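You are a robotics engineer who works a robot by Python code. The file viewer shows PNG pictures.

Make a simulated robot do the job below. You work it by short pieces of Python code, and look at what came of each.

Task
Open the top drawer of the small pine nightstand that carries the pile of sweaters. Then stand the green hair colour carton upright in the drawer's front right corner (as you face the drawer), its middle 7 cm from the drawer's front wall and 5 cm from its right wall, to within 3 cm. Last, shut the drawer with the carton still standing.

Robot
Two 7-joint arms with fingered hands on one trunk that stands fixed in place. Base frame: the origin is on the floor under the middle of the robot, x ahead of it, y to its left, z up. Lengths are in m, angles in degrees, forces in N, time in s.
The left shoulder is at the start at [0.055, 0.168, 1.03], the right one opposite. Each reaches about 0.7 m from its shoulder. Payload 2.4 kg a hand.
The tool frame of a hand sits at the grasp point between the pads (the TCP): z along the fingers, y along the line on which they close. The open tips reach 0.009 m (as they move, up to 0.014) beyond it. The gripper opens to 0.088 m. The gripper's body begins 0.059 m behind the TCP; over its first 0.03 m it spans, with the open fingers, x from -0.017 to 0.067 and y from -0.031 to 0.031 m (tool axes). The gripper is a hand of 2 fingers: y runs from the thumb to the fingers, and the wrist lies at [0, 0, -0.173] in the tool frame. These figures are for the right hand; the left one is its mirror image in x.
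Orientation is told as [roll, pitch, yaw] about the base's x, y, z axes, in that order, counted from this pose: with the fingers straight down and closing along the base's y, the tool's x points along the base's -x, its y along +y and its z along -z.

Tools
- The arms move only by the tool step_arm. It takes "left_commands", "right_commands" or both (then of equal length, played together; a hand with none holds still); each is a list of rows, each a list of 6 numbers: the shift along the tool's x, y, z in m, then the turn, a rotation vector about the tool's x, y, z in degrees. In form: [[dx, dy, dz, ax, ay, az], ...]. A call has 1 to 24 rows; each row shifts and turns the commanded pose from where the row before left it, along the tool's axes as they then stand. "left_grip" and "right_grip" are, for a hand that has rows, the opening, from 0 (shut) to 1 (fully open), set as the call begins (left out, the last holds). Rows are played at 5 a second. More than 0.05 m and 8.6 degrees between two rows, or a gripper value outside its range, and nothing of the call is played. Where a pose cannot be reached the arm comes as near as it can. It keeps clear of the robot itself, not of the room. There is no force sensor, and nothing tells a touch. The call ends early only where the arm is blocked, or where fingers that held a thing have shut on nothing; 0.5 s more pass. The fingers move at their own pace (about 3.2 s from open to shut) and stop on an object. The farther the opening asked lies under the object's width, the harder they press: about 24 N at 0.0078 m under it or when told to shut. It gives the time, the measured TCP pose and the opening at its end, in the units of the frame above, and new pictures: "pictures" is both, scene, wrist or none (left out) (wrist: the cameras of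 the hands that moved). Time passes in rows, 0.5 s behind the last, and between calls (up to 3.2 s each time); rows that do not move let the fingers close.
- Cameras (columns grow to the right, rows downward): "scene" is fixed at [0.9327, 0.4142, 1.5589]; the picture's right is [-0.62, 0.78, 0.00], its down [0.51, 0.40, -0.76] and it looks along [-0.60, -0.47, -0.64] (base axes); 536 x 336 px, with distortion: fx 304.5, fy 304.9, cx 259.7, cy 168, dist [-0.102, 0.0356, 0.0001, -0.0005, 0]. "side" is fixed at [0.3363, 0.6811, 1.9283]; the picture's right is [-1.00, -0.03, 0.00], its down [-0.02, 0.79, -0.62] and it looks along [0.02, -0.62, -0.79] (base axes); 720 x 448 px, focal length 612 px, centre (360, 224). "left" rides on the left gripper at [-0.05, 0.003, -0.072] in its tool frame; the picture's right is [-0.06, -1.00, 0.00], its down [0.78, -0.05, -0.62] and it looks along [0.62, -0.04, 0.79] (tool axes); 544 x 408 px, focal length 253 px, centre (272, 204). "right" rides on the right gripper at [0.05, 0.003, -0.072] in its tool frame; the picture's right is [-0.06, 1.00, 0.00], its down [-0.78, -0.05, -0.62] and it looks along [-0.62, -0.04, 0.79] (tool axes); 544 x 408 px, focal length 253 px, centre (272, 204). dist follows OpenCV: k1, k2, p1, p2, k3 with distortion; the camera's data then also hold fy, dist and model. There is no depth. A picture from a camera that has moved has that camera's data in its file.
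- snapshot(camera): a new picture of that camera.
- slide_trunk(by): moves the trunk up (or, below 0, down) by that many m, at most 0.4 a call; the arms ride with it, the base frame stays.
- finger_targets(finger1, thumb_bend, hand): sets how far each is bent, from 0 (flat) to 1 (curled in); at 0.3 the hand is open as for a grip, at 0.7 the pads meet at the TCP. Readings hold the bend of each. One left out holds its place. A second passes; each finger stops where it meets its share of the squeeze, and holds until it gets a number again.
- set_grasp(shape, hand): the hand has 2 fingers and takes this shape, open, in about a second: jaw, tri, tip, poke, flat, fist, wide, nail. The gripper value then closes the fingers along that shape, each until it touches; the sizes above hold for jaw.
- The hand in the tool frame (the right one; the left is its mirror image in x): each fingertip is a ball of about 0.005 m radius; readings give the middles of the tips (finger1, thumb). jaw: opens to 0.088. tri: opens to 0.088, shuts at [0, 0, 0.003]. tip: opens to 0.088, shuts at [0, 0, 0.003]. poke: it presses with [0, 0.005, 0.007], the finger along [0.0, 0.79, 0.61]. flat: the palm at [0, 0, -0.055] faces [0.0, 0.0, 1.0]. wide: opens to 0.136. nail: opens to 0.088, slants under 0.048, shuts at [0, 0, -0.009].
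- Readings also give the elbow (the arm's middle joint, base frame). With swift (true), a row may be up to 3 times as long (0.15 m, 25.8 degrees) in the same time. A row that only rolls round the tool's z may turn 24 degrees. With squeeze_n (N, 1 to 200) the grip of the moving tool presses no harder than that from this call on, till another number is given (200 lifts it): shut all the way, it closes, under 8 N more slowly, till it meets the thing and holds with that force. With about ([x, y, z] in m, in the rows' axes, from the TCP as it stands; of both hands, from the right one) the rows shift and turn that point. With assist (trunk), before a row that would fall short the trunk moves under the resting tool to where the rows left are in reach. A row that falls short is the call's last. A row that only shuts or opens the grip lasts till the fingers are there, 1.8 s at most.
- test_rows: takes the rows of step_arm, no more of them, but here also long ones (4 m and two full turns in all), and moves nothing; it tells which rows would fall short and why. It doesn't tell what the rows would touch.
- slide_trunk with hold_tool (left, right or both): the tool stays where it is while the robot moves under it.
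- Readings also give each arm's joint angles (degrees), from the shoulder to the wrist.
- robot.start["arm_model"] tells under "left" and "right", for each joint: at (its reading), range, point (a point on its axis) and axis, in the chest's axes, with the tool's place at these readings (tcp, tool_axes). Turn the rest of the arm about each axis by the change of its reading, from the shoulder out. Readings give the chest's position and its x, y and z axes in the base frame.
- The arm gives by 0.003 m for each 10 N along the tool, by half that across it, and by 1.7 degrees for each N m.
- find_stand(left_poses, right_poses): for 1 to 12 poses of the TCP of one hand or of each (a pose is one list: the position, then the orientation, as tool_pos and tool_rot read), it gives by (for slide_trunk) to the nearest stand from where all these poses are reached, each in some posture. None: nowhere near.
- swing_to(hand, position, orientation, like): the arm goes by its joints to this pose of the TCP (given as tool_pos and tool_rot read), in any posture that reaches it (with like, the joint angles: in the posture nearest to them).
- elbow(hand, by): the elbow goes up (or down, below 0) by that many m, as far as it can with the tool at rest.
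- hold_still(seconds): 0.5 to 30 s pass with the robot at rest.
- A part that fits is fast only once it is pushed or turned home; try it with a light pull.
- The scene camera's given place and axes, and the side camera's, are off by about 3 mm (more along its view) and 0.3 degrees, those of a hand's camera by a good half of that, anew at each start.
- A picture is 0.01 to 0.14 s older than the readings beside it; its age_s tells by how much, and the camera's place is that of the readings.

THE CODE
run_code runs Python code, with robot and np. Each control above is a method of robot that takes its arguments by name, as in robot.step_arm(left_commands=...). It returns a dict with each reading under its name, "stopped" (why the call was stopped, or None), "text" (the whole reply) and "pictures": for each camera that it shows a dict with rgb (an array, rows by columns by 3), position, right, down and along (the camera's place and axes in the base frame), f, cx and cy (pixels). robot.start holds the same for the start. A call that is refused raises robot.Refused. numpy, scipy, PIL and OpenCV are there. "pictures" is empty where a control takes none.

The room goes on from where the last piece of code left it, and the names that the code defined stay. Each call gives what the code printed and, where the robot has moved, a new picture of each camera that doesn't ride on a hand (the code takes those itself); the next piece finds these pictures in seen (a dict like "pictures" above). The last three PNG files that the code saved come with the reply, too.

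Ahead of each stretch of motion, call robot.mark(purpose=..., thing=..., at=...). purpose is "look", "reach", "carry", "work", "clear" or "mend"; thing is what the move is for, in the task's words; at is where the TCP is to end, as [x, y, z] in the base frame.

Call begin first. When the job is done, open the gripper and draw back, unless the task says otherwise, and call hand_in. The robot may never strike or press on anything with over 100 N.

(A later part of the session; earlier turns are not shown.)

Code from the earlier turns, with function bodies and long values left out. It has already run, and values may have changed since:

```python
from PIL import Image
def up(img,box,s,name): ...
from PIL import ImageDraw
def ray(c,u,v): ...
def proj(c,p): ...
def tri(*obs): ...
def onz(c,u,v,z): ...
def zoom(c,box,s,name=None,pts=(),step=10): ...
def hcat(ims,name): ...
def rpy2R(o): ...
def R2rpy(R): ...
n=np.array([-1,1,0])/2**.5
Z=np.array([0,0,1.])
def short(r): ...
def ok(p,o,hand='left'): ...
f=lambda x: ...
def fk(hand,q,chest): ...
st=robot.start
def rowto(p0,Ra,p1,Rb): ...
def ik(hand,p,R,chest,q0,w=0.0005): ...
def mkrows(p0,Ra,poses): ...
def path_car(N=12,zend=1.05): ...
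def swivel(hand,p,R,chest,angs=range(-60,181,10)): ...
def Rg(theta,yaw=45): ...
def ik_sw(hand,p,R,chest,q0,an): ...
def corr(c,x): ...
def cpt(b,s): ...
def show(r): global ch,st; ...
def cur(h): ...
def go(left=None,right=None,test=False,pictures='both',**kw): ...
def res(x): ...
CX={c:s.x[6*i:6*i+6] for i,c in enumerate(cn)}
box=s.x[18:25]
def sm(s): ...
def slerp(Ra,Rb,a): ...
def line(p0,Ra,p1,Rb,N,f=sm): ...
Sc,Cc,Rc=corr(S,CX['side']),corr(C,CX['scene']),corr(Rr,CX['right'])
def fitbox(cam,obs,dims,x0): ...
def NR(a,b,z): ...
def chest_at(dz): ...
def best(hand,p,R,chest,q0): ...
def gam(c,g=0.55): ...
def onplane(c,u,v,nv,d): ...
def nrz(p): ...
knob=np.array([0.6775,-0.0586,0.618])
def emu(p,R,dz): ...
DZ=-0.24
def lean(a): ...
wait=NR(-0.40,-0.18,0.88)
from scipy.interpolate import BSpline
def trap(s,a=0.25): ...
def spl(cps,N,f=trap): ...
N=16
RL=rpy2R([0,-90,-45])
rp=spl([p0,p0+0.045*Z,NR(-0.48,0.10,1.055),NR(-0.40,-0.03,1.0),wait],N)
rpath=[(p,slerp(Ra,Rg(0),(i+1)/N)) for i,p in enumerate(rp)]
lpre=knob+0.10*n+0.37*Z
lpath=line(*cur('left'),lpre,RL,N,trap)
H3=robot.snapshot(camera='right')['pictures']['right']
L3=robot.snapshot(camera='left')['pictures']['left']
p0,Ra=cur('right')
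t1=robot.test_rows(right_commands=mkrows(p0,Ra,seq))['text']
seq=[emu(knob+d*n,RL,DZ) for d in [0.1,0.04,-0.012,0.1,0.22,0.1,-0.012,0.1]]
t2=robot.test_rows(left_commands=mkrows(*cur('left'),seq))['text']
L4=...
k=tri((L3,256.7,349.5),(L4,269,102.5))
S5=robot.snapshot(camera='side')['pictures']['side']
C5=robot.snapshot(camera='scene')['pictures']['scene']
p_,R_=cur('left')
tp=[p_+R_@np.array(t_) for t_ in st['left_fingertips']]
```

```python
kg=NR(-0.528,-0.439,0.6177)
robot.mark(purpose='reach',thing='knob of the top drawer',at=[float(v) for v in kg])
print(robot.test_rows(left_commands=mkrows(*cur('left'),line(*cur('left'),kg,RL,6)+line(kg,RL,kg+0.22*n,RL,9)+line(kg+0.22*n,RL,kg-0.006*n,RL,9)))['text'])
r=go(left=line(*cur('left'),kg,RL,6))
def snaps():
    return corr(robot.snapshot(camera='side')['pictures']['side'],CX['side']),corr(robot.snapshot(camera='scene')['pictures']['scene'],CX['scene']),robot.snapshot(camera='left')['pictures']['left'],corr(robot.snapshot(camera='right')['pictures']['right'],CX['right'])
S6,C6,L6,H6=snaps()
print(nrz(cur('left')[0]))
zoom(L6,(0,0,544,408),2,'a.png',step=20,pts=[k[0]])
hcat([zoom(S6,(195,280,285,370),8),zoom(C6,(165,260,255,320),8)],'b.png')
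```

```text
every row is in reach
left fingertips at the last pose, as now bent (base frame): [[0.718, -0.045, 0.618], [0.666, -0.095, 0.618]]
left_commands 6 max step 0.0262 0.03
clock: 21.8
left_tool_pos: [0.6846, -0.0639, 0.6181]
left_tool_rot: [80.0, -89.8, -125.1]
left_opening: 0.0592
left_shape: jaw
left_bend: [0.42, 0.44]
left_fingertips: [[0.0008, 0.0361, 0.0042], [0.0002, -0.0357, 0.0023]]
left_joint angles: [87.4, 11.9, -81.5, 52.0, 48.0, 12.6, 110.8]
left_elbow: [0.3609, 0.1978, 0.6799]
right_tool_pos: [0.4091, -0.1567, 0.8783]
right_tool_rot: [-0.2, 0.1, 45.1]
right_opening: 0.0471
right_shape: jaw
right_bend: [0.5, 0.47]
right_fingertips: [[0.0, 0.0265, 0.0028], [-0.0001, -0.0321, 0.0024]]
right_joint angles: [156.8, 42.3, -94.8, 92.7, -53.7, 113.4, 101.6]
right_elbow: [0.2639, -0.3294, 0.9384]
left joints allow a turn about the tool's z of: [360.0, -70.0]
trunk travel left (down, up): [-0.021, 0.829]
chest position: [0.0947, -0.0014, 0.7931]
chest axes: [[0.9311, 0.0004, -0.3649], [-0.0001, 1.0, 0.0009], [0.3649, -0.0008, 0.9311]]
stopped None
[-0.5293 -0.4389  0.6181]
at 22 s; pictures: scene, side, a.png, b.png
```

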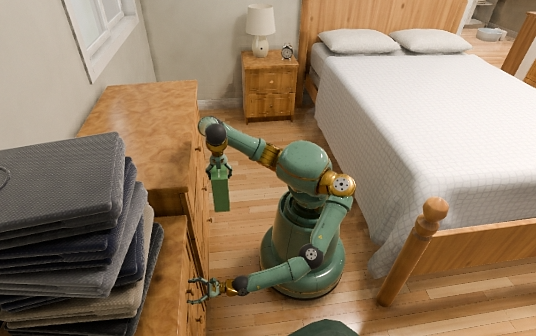

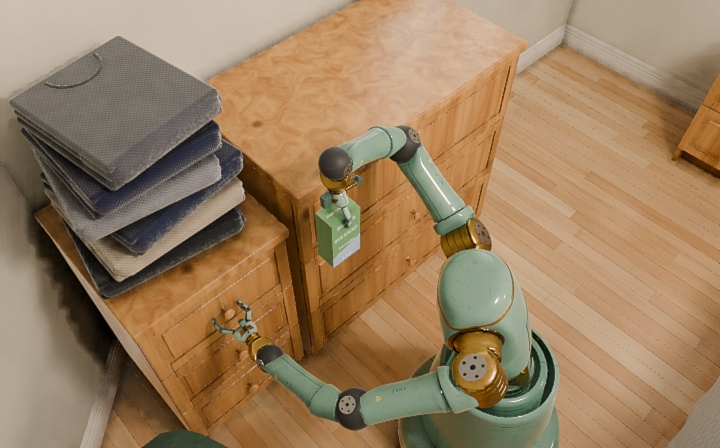

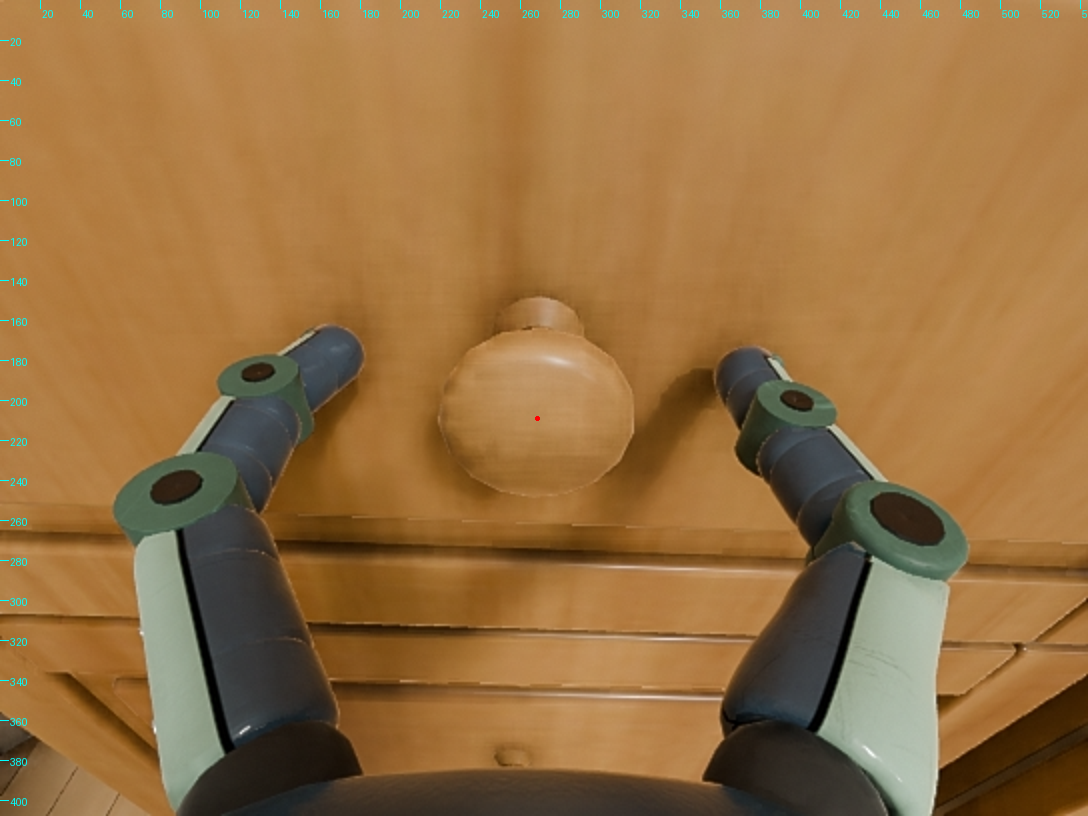

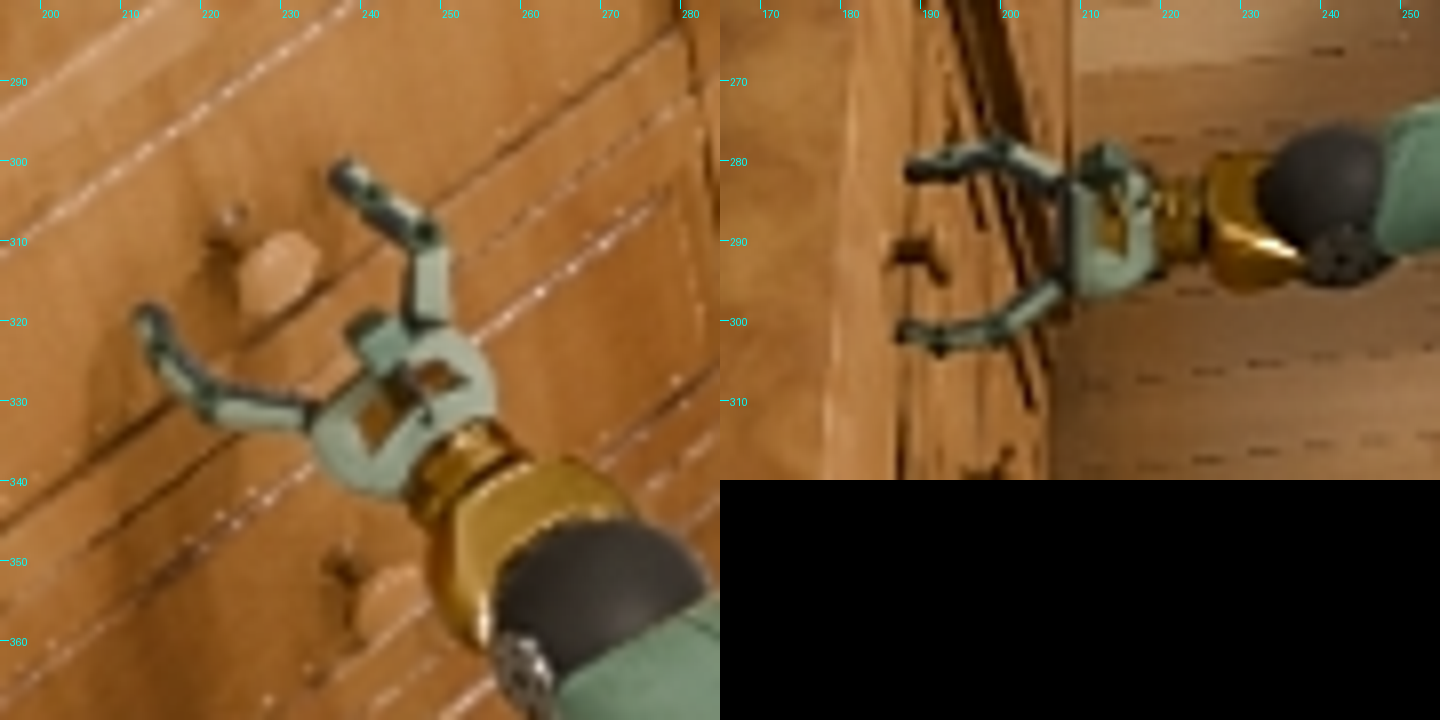

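```python
r=robot.step_arm(left_commands=[[0]*6],left_grip=0,squeeze_n=24);show(r)
S7,C7,L7,H7=snaps()
print(nrz(cur('left')[0]))
zoom(L7,(0,0,544,408),2,'a.png',step=20,pts=[k[0]])
hcat([zoom(S7,(195,280,285,370),8),zoom(C7,(165,260,255,320),8)],'b.png')
```

```text
clock: 24.5
left_tool_pos: [0.6874, -0.0663, 0.6207]
left_tool_rot: [133.9, -90.0, -178.8]
left_opening: 0.0154
left_shape: jaw
left_bend: [0.69, 0.63]
left_fingertips: [[0.0001, 0.0086, 0.0011], [-0.0005, -0.0109, 0.0015]]
left_joint angles: [87.5, 11.3, -81.1, 51.4, 48.0, 12.5, 110.6]
left_elbow: [0.3579, 0.1947, 0.6827]
right_tool_pos: [0.4105, -0.1569, 0.8779]
right_tool_rot: [-0.1, 0.1, 45.1]
right_opening: 0.0471
right_shape: jaw
right_bend: [0.5, 0.47]
right_fingertips: [[0.0, 0.0265, 0.0028], [-0.0001, -0.0321, 0.0024]]
right_joint angles: [156.9, 42.2, -94.8, 92.8, -53.6, 113.3, 101.7]
right_elbow: [0.2639, -0.3294, 0.9384]
left joints allow a turn about the tool's z of: [360.0, -70.0]
trunk travel left (down, up): [-0.021, 0.829]
chest position: [0.0965, -0.0013, 0.7913]
chest axes: [[0.9309, 0.0002, -0.3652], [0.0004, 1.0, 0.0015], [0.3652, -0.0015, 0.9309]]
[-0.5329 -0.4392  0.6207]
at 24 s; pictures: scene, side, a.png, b.png
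```

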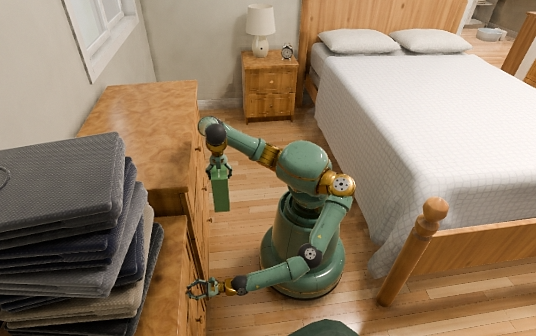

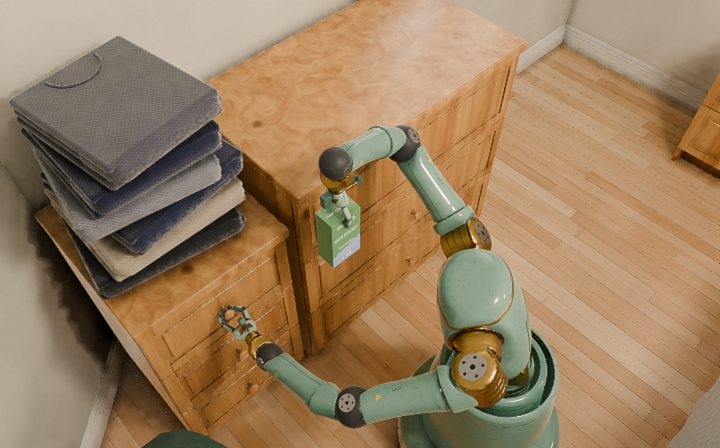

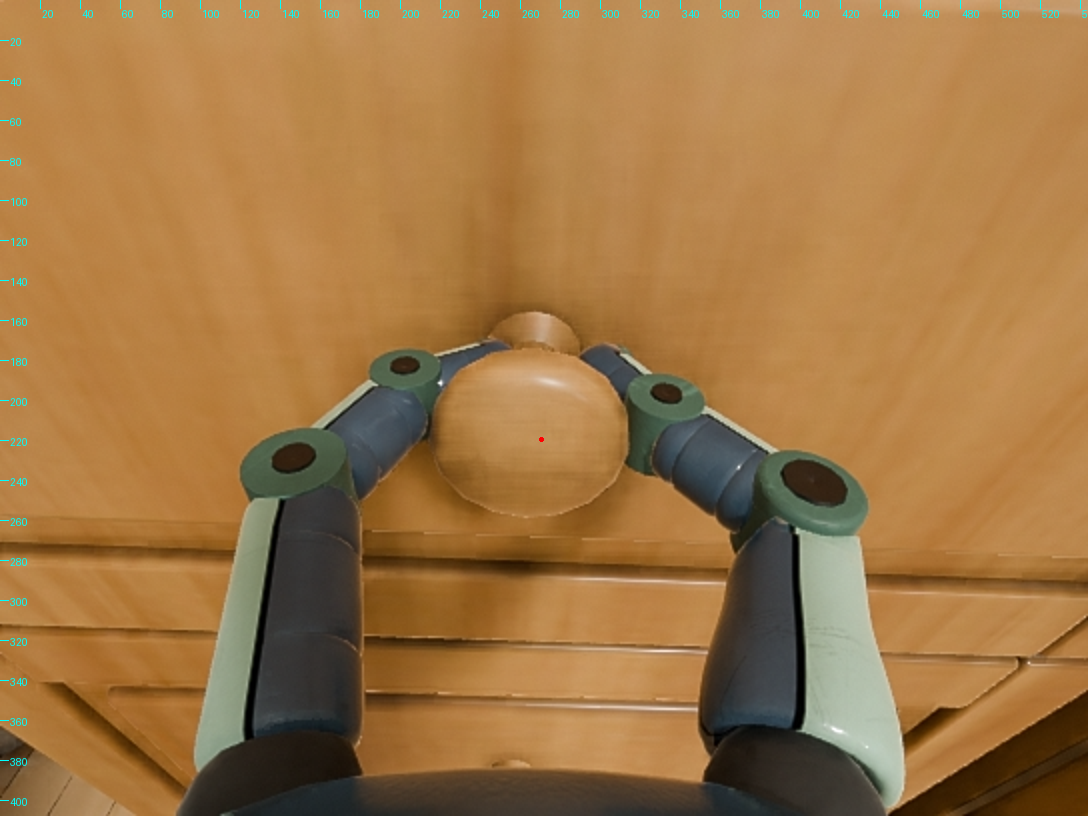

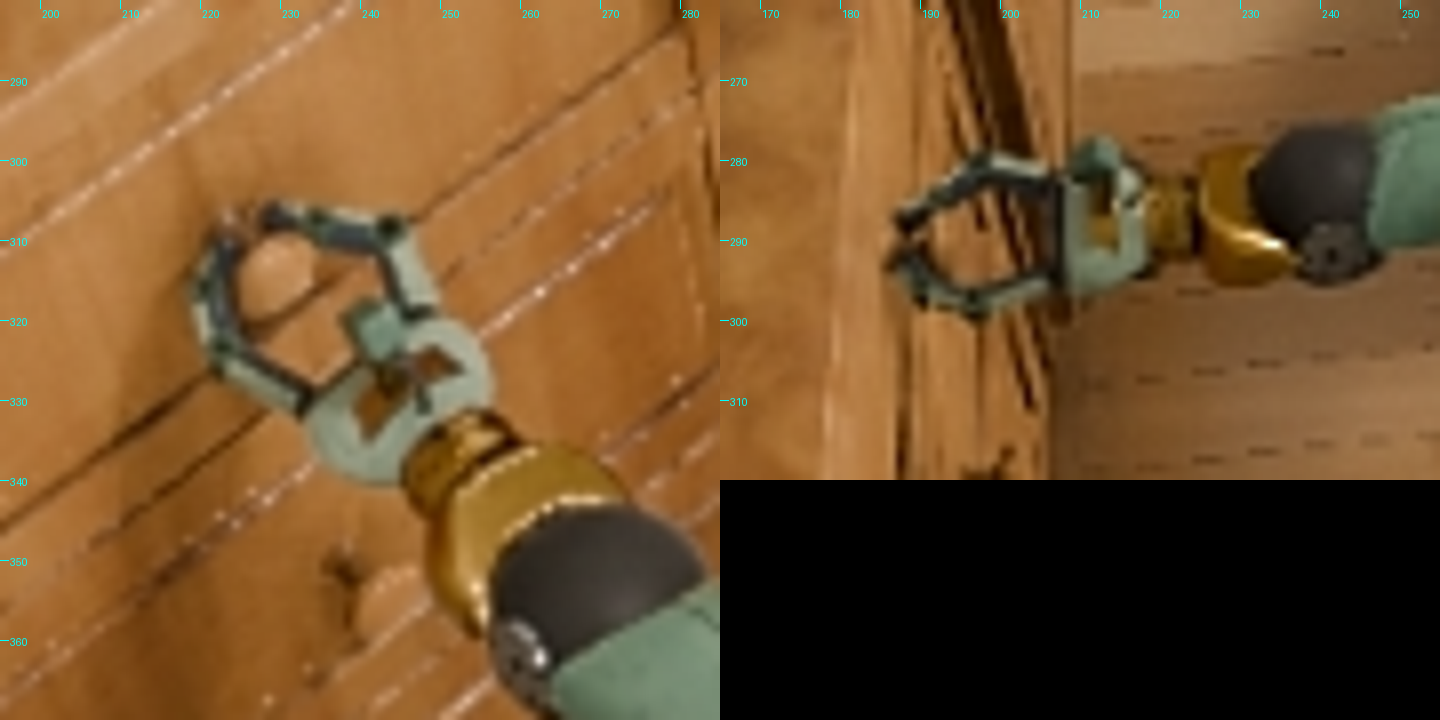

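```python
print('back corner',nrz(onz(Sc,33,213,0.761)))
robot.mark(purpose='work',thing='top drawer',at=[float(v) for v in kg+0.21*n])
N=14
ds=np.diff([0.21*sm(i/N) for i in range(N+1)])
r=robot.step_arm(left_commands=[[0,0,-float(d),0,0,0] for d in ds]);show(r);print(r['stopped'])
S8,C8,L8,H8=snaps()
print(nrz(cur('left')[0]))
hcat([zoom(L8,(0,0,544,408),1.5,step=20),zoom(H8,(0,0,544,408),1.5,step=20)],'a.png')
zoom(S8,(130,215,370,448),5,'b.png');zoom(C8,(165,195,325,336),8,'c.png')
```

```text
back corner [-1.0018 -0.6507  0.761 ]
clock: 27.6
left_tool_pos: [0.539, 0.082, 0.6214]
left_tool_rot: [150.6, -89.5, 164.8]
left_opening: 0.014
left_shape: jaw
left_bend: [0.7, 0.63]
left_fingertips: [[-0.0001, 0.0072, 0.0011], [0.0, -0.0098, 0.0012]]
left_joint angles: [51.2, 50.8, -48.6, 109.2, 46.6, -0.5, 98.1]
left_elbow: [0.218, 0.363, 0.6348]
right_tool_pos: [0.4103, -0.157, 0.8779]
right_tool_rot: [-0.1, 0.1, 45.1]
right_opening: 0.0471
right_shape: jaw
right_bend: [0.5, 0.47]
right_fingertips: [[0.0, 0.0265, 0.0028], [-0.0001, -0.0321, 0.0024]]
right_joint angles: [156.7, 42.2, -94.8, 92.6, -53.8, 113.3, 101.5]
right_elbow: [0.2619, -0.3266, 0.9398]
left joints allow a turn about the tool's z of: [360.0, -110.0]
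trunk travel left (down, up): [-0.021, 0.829]
chest position: [0.0933, -0.0016, 0.7901]
chest axes: [[0.9315, 0.0003, -0.3638], [0.0001, 1.0, 0.0011], [0.3638, -0.0011, 0.9315]]
None
[-0.3231 -0.4391  0.6214]
at 28 s; pictures: scene, side, a.png, b.png, c.png
```

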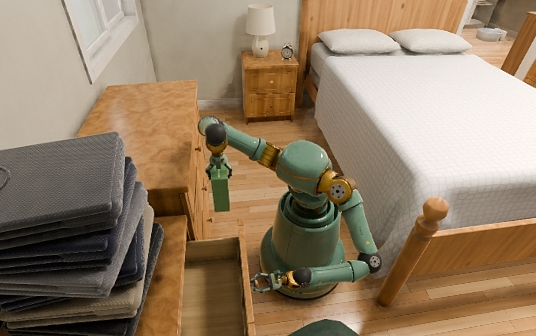

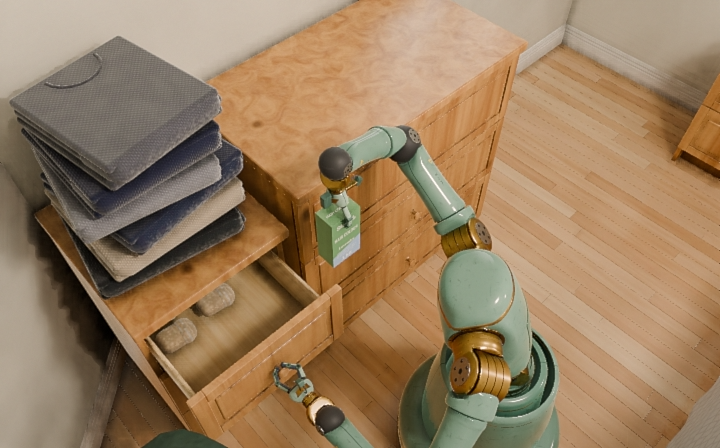

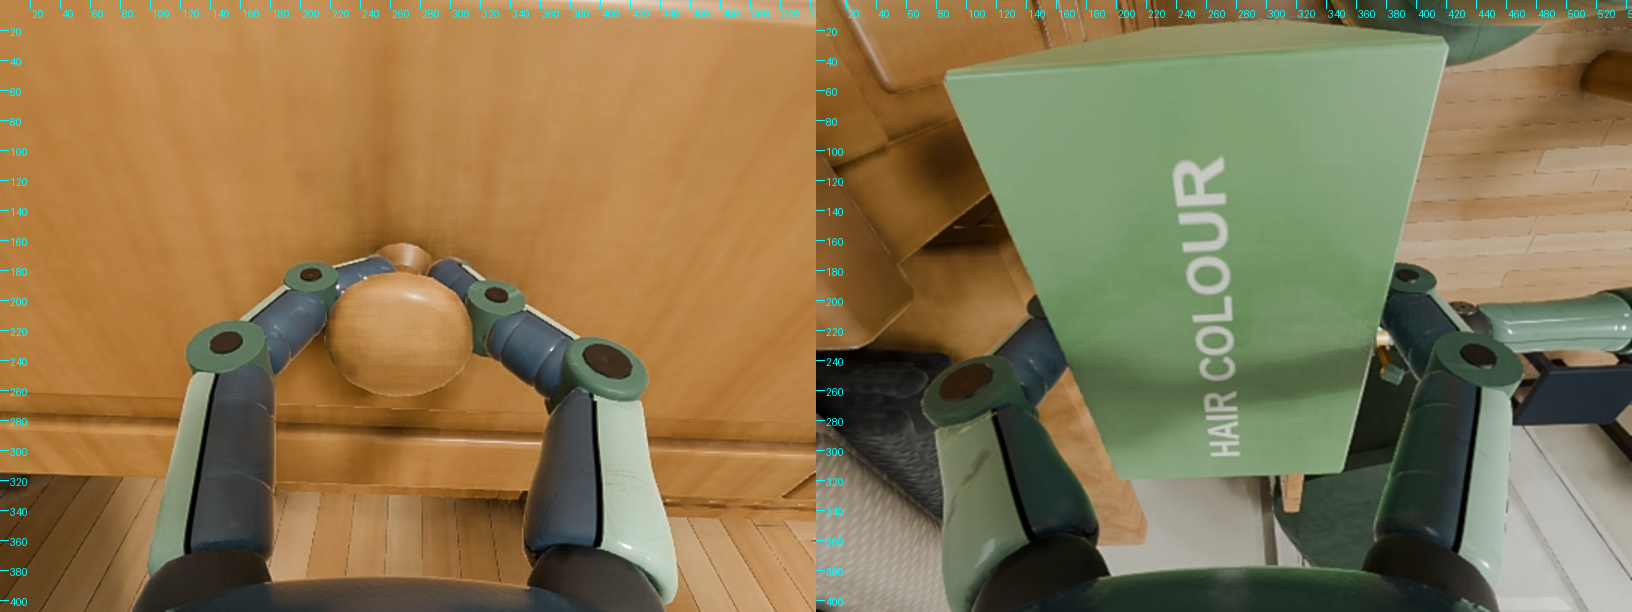

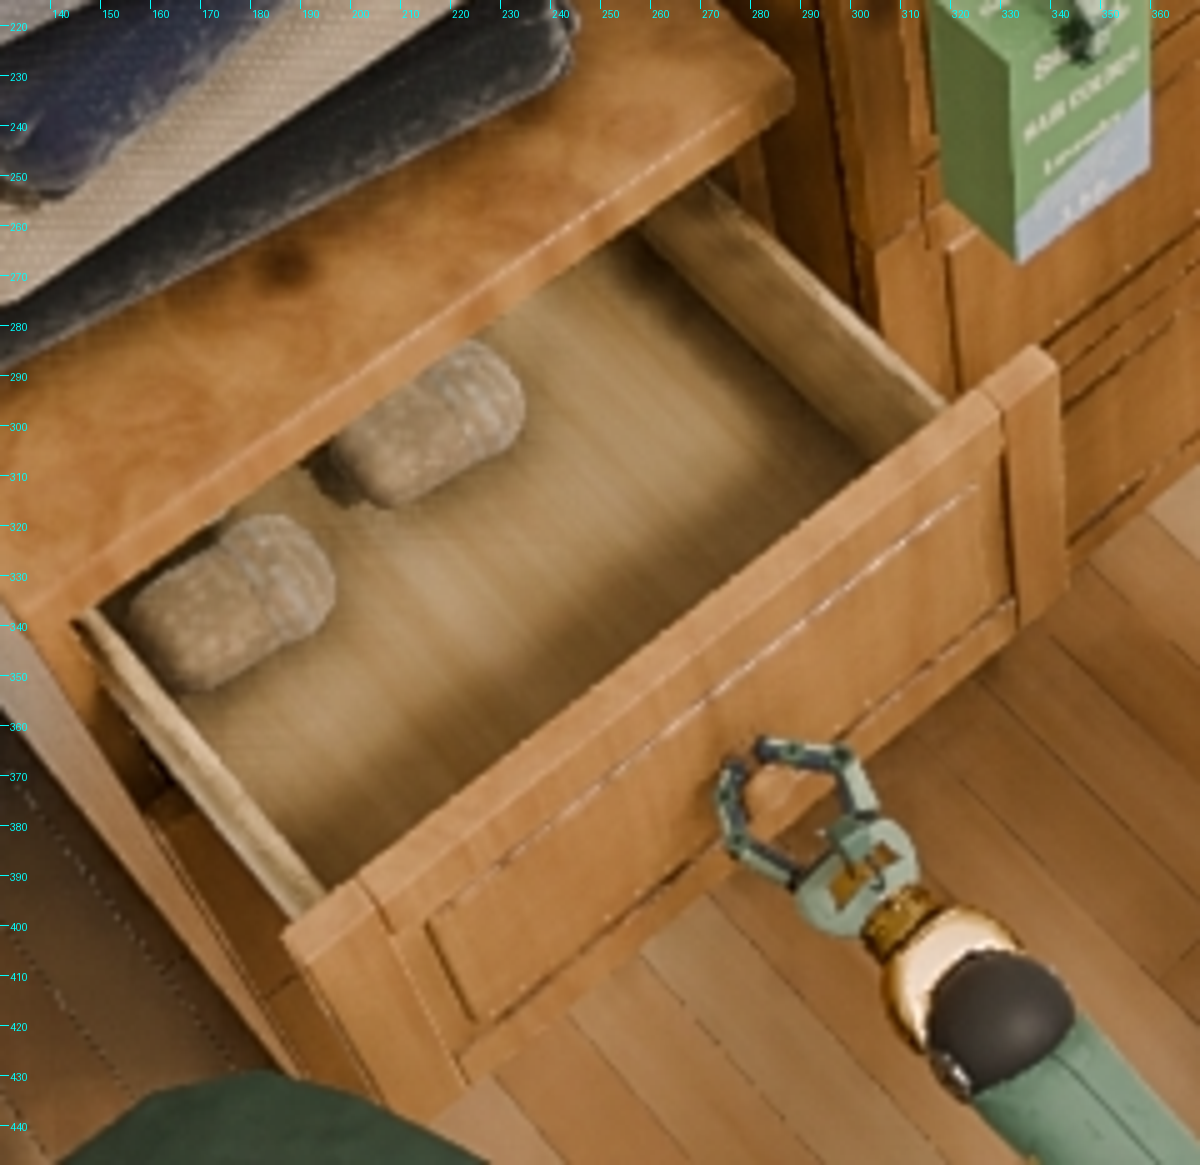

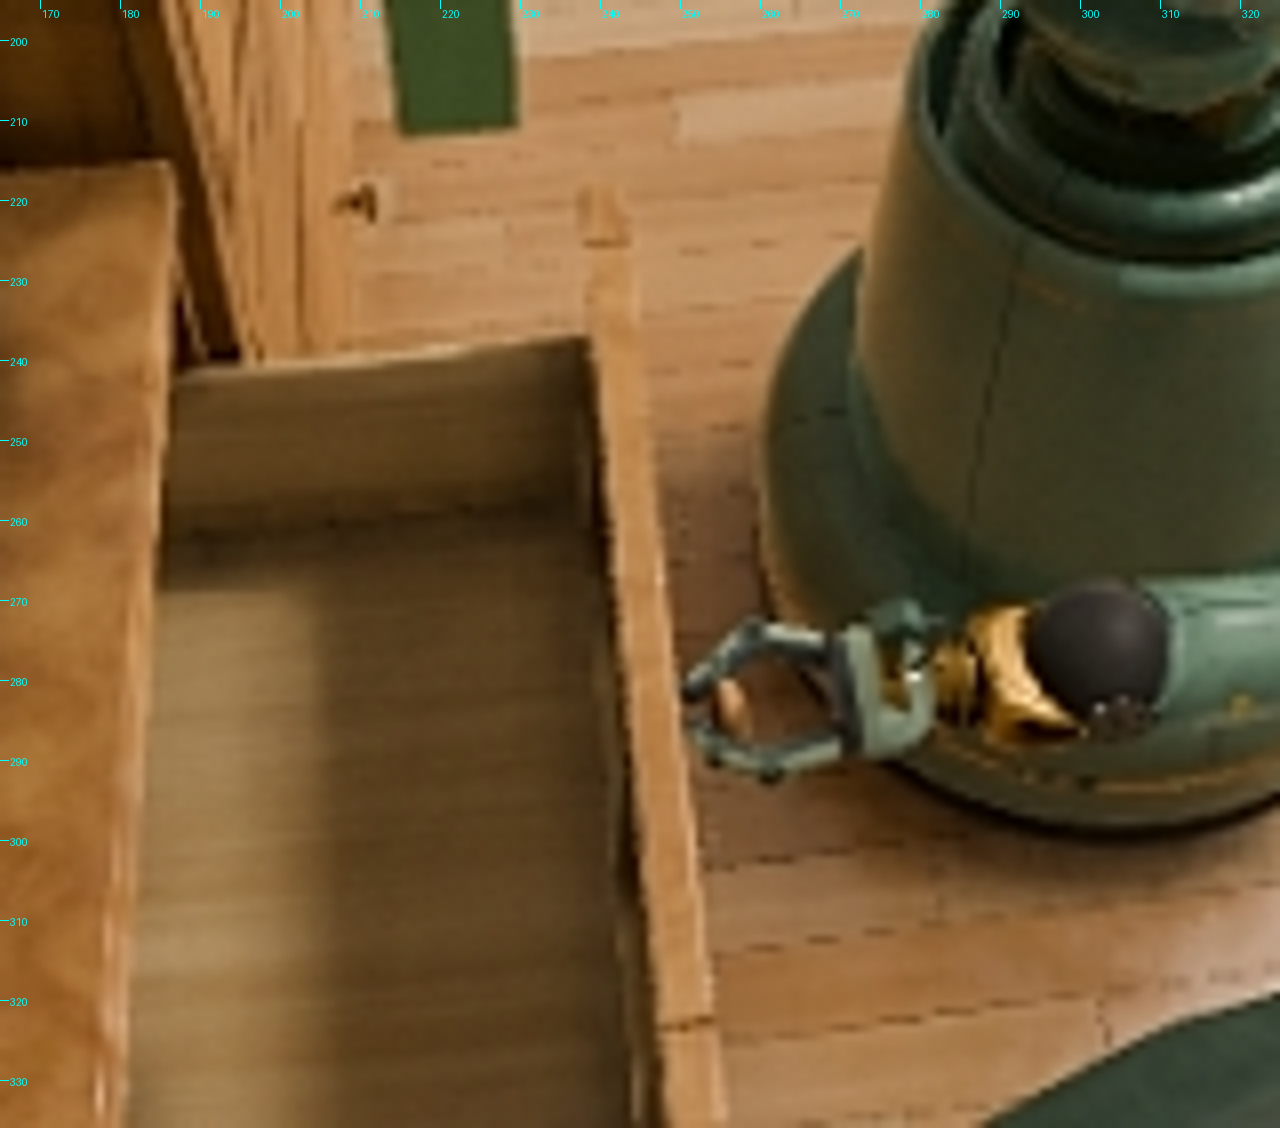

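```python
from scipy.ndimage import map_coordinates
import matplotlib; matplotlib.use('Agg')
```

```text
Traceback (most recent call last):
  File "code26", line 3, in <module>
    import matplotlib; matplotlib.use('Agg')
    ^^^^^^^^^^^^^^^^^
ModuleNotFoundError: No module named 'matplotlib'
at 28 s; pictures: none, as the robot has not moved
```

```python
from scipy.ndimage import map_coordinates
def prof(c,f,avals,bvals):
    g=c['rgb'].astype(float).mean(2);out=[]
    for a in avals:
        uv=np.array([proj(c,f(a,b)) for b in bvals])
        out.append(map_coordinates(g,[uv[:,1]-.5,uv[:,0]-.5],order=3).mean())
    return np.array(out)
def plot(curves,name):
    W,Hh=1200,260;im=Image.new('RGB',(W,Hh*len(curves)),'white');d=ImageDraw.Draw(im)
    for i,(t,x,y) in enumerate(curves):
        X=(x-x[0])/(x[-1]-x[0])*(W-60)+30;Y=(i+1)*Hh-25-(y-y.min())/(np.ptp(y))*(Hh-50)
        for j in range(0,len(x),10): d.line([(X[j],i*Hh),(X[j],(i+1)*Hh-20)],fill=(220,220,220));d.text((X[j]-15,(i+1)*Hh-18),'%.3f'%x[j],fill='black')
        d.line(list(zip(X,Y)),fill='red',width=2);d.text((35,i*Hh+3),t,fill='blue')
    im.save(name)
ns=np.linspace(-0.50,-0.40,50)
x1=np.arange(-0.66,-0.56,0.001);x2=np.arange(-0.37,-0.23,0.001);x3=np.arange(-0.40,-0.30,0.001)
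zr=0.65
plot([('side left wall z.65',x1,prof(S8,lambda a,b:NR(b,a,zr),x1,ns)),('side right wall z.65',x2,prof(S8,lambda a,b:NR(b,a,zr),x2,ns)),('scene right wall z.65',x2,prof(C8,lambda a,b:NR(b,a,zr),x2,ns)),('scene front wall z.65',x3,prof(C8,lambda a,b:NR(a,b,zr),x3,np.linspace(-0.55,-0.47,50)))],'a.png')
print('front top right corners',tri((S8,337.3,283.8),(C8,237.2,218.3)),tri((S8,341.8,288),(C8,243.2,217.8)))
for a in [tri((S8,325.8,293),(C8,237.8,225.5)),tri((S8,330,297.3),(C8,243.8,225)),tri((S8,201.7,390.5),(C8,247.3,323.3)),tri((S8,206,396),(C8,254.5,322.3))]: print(nrz(a[0]),a[1])
hcat([zoom(gam(S8,.7),(250,235,350,345),8),zoom(gam(C8,.6),(215,210,265,336),8)],'b.png')
```

```text
front top right corners (array([ 0.4117, -0.0879,  0.7202]), [array([0., 0.]), array([ 0., -0.])]) (array([ 0.4004, -0.0703,  0.7273]), [array([-0. ,  0.8]), array([-0.3, -0.4])])
[-0.353  -0.2649  0.722 ] [array([ 0. , -0.4]), array([0.2, 0.2])]
[-0.3329 -0.2695  0.7293] [array([-0. ,  0.2]), array([-0.1, -0.1])]
[-0.3522 -0.6075  0.7226] [array([ 0. , -0.1]), array([0.1, 0. ])]
[-0.3331 -0.6089  0.7284] [array([-0.1,  0.2]), array([-0.1, -0.2])]
at 28 s; pictures: a.png, b.png
```

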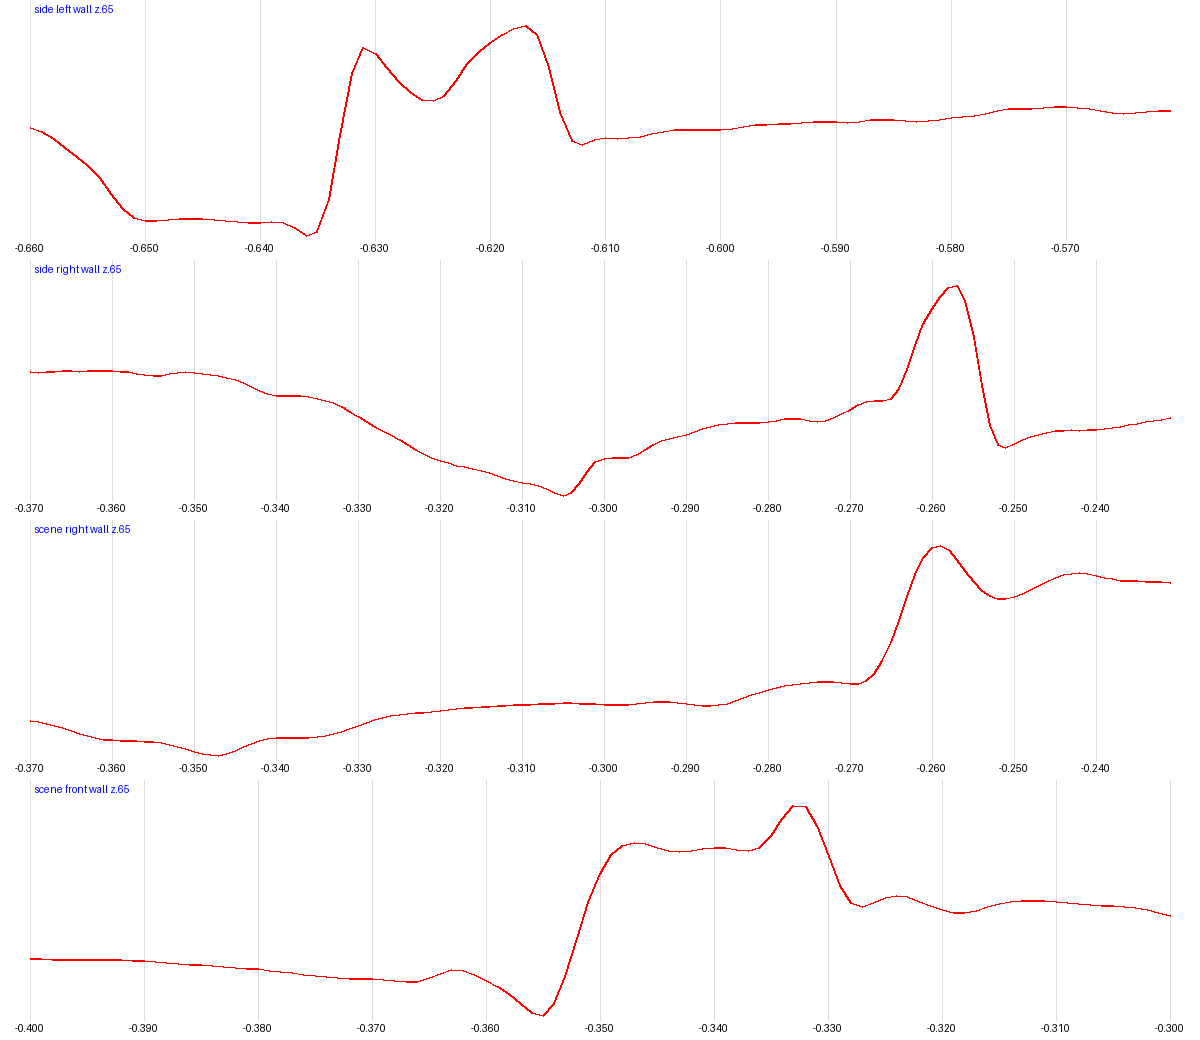

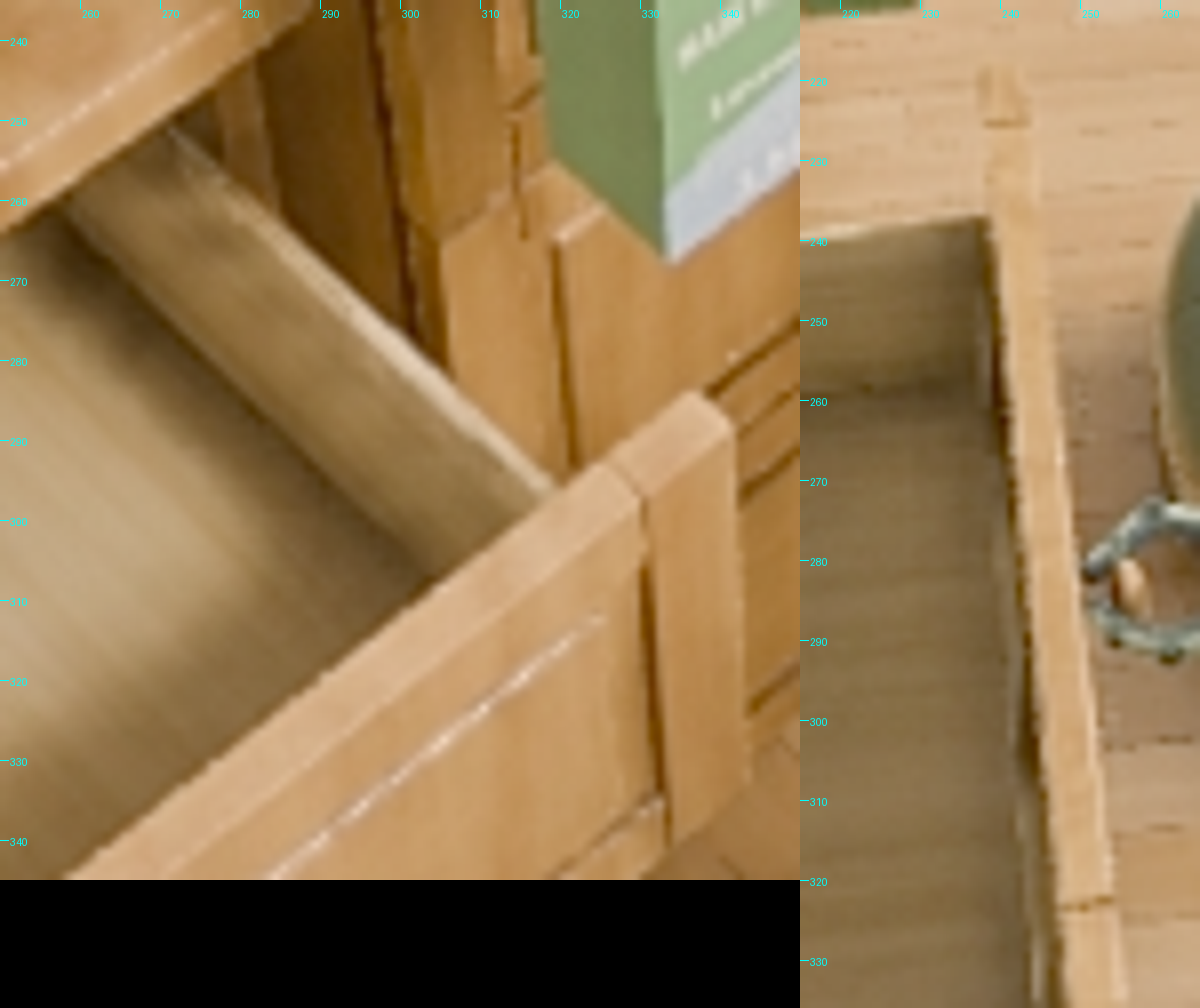

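```python
pR,RR=cur('right');print(nrz(pR))
def boxpts(p,R=None):
    b=np.r_[p[0],p[1],p[2]-0.1309,np.pi/4,box[4:7]];return [cpt(b,(a,bb,c)) for a in(1,-1) for bb in (1,-1) for c in (0,1)]
hcat([zoom(S8,(305,180,375,275),10,pts=boxpts(pR)),zoom(C8,(200,150,245,220),14,pts=boxpts(pR))],'a.png')
fb=fitbox(H8,[((-1,-1,1),83.5,49),((-1,1,1),422,24.5),((1,1,1),351.3,315.8),((1,-1,1),201.3,320),((-1,-1,0),222,20),((-1,1,0),303,14.3)],box[4:7],np.r_[pR+0.025*Z,0,0,45]);print(fb,nrz(fb[0][:3]-pR))
tgt=NR(-0.429,-0.317,0.657)
pp=spl([pR,NR(-0.425,-0.24,0.872),NR(-0.429,-0.317,0.86),NR(-0.429,-0.317,0.81),NR(-0.429,-0.317,0.76),NR(-0.429,-0.317,0.675)],14)
print([nrz(p).round(3).tolist() for p in pp])
go(right=[(p,Rg(0)) for p in pp]+[(tgt,Rg(0))],test=True)
```

```text
[-0.4011 -0.1791  0.8779]
(array([ 0.4078, -0.1587,  0.9028, -1.1122, -0.9662, 44.8274]), array([-1.1,  0.2,  0.8,  0.6,  0.4, -2.8, -0.4, -0.2, -0.6,  1.3,  1.7,
        0.9])) [0.0006 0.003  0.0249]
[[-0.403, -0.183, 0.878], [-0.407, -0.195, 0.876], [-0.414, -0.215, 0.874], [-0.421, -0.242, 0.87], [-0.426, -0.271, 0.865], [-0.428, -0.299, 0.854], [-0.429, -0.315, 0.831], [-0.429, -0.317, 0.801], [-0.429, -0.317, 0.772], [-0.429, -0.317, 0.742], [-0.429, -0.317, 0.713], [-0.429, -0.317, 0.692], [-0.429, -0.317, 0.679], [-0.429, -0.317, 0.675]]
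right_commands 15 max step 0.0297 0.17
TEST: every row is in reach
right fingertips at the last pose, as now bent (base frame): [[0.508, -0.06, 0.655], [0.55, -0.102, 0.655]]
at 28 s; pictures: scene, side, a.png
```

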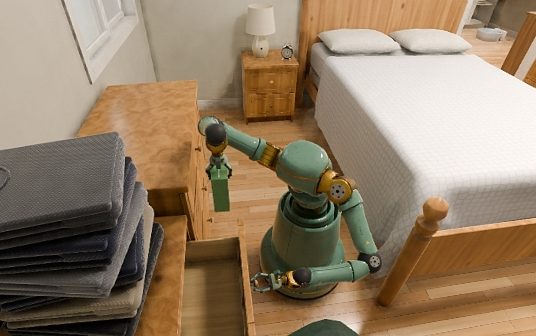

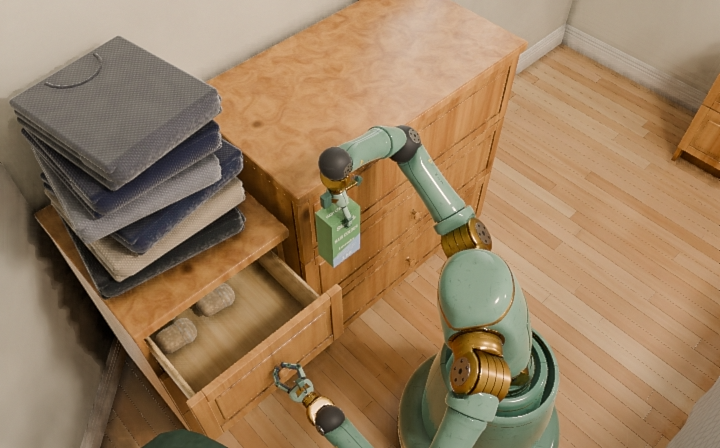

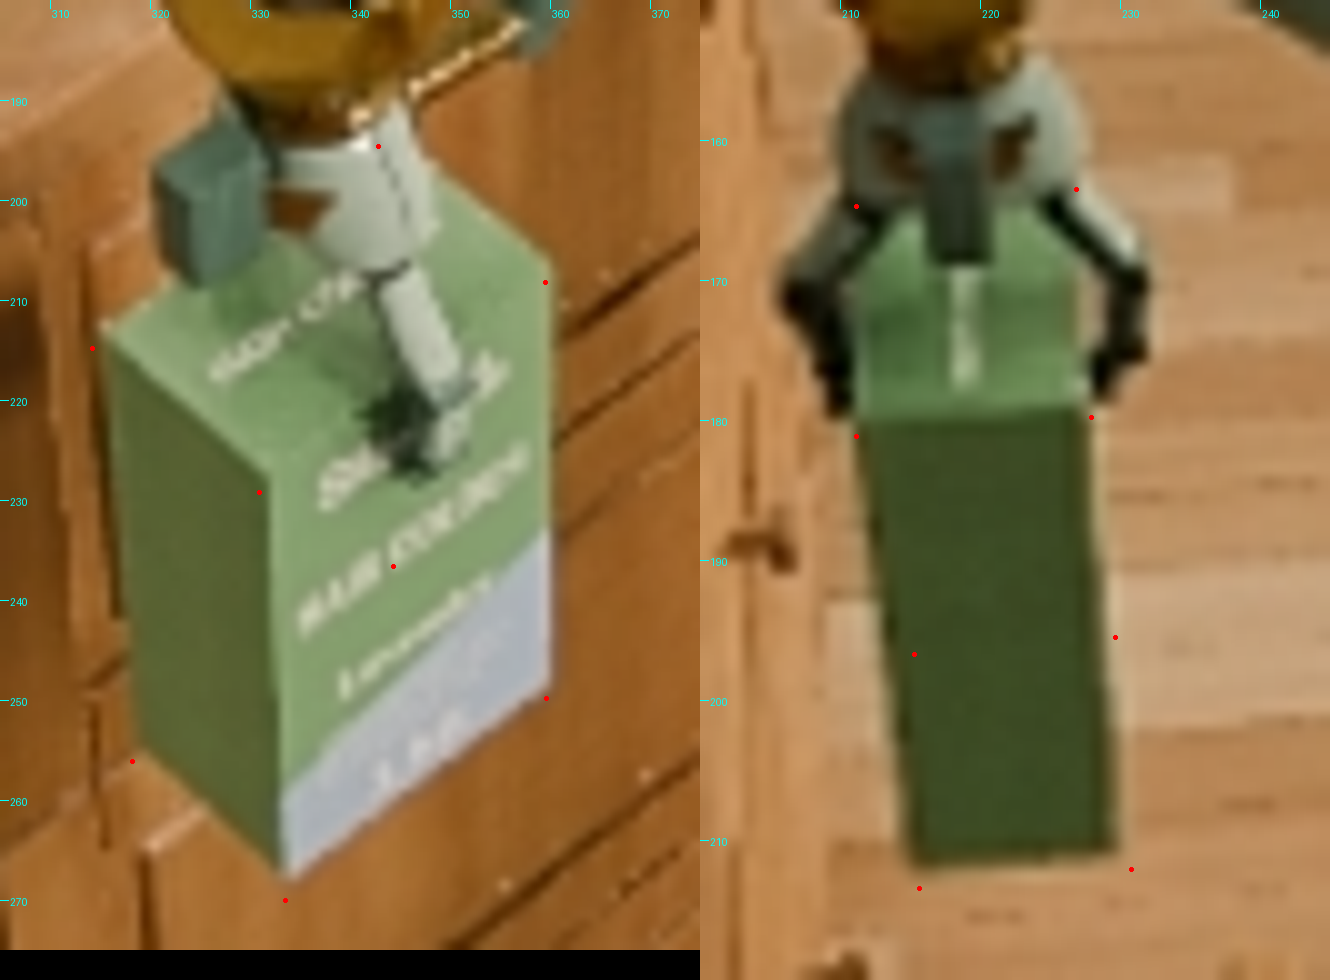

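```python
tn,tr=-0.428,-0.320
tgt=NR(tn,tr,0.655)
robot.mark(purpose='carry',thing='green hair colour carton',at=[float(v) for v in tgt])
pp=spl([pR,NR(-0.425,-0.24,0.872),NR(tn,tr,0.86),NR(tn,tr,0.81),NR(tn,tr,0.76),NR(tn,tr,0.670)],14)
r=go(right=[(p,Rg(0)) for p in pp])
S9,C9,L9,H9=snaps()
pR,RR=cur('right');print(nrz(pR))
hcat([zoom(gam(S9,.7),(230,210,350,345),7,pts=boxpts(pR)),zoom(gam(C9,.6),(180,195,265,300),9,pts=boxpts(pR))],'a.png')
zoom(H9,(0,0,544,408),2,'b.png',step=20)
```

```text
right_commands 14 max step 0.0304 0.17
clock: 30.8
left_tool_pos: [0.5389, 0.0822, 0.6214]
left_tool_rot: [154.1, -89.6, 161.4]
left_opening: 0.014
left_shape: jaw
left_bend: [0.7, 0.63]
left_fingertips: [[-0.0001, 0.0072, 0.0011], [0.0, -0.0098, 0.0012]]
left_joint angles: [51.1, 50.8, -48.5, 109.2, 46.6, -0.4, 98.0]
left_elbow: [0.2173, 0.3667, 0.6339]
right_tool_pos: [0.5294, -0.0784, 0.6719]
right_tool_rot: [-0.1, 0.2, 45.1]
right_opening: 0.0471
right_shape: jaw
right_bend: [0.5, 0.47]
right_fingertips: [[0.0, 0.0265, 0.0028], [-0.0001, -0.0321, 0.0024]]
right_joint angles: [129.1, 25.5, -105.2, 81.3, -73.1, 85.6, 98.0]
right_elbow: [0.3521, -0.2591, 0.8565]
right joints allow a turn about the tool's z of: [90.0, -270.0]
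trunk travel left (down, up): [-0.021, 0.829]
chest position: [0.0935, -0.0013, 0.7905]
chest axes: [[0.9315, 0.0002, -0.3637], [0.0001, 1.0, 0.0008], [0.3637, -0.0008, 0.9315]]
stopped None
[-0.4298 -0.3189  0.6719]
at 31 s; pictures: scene, side, a.png, b.png
```

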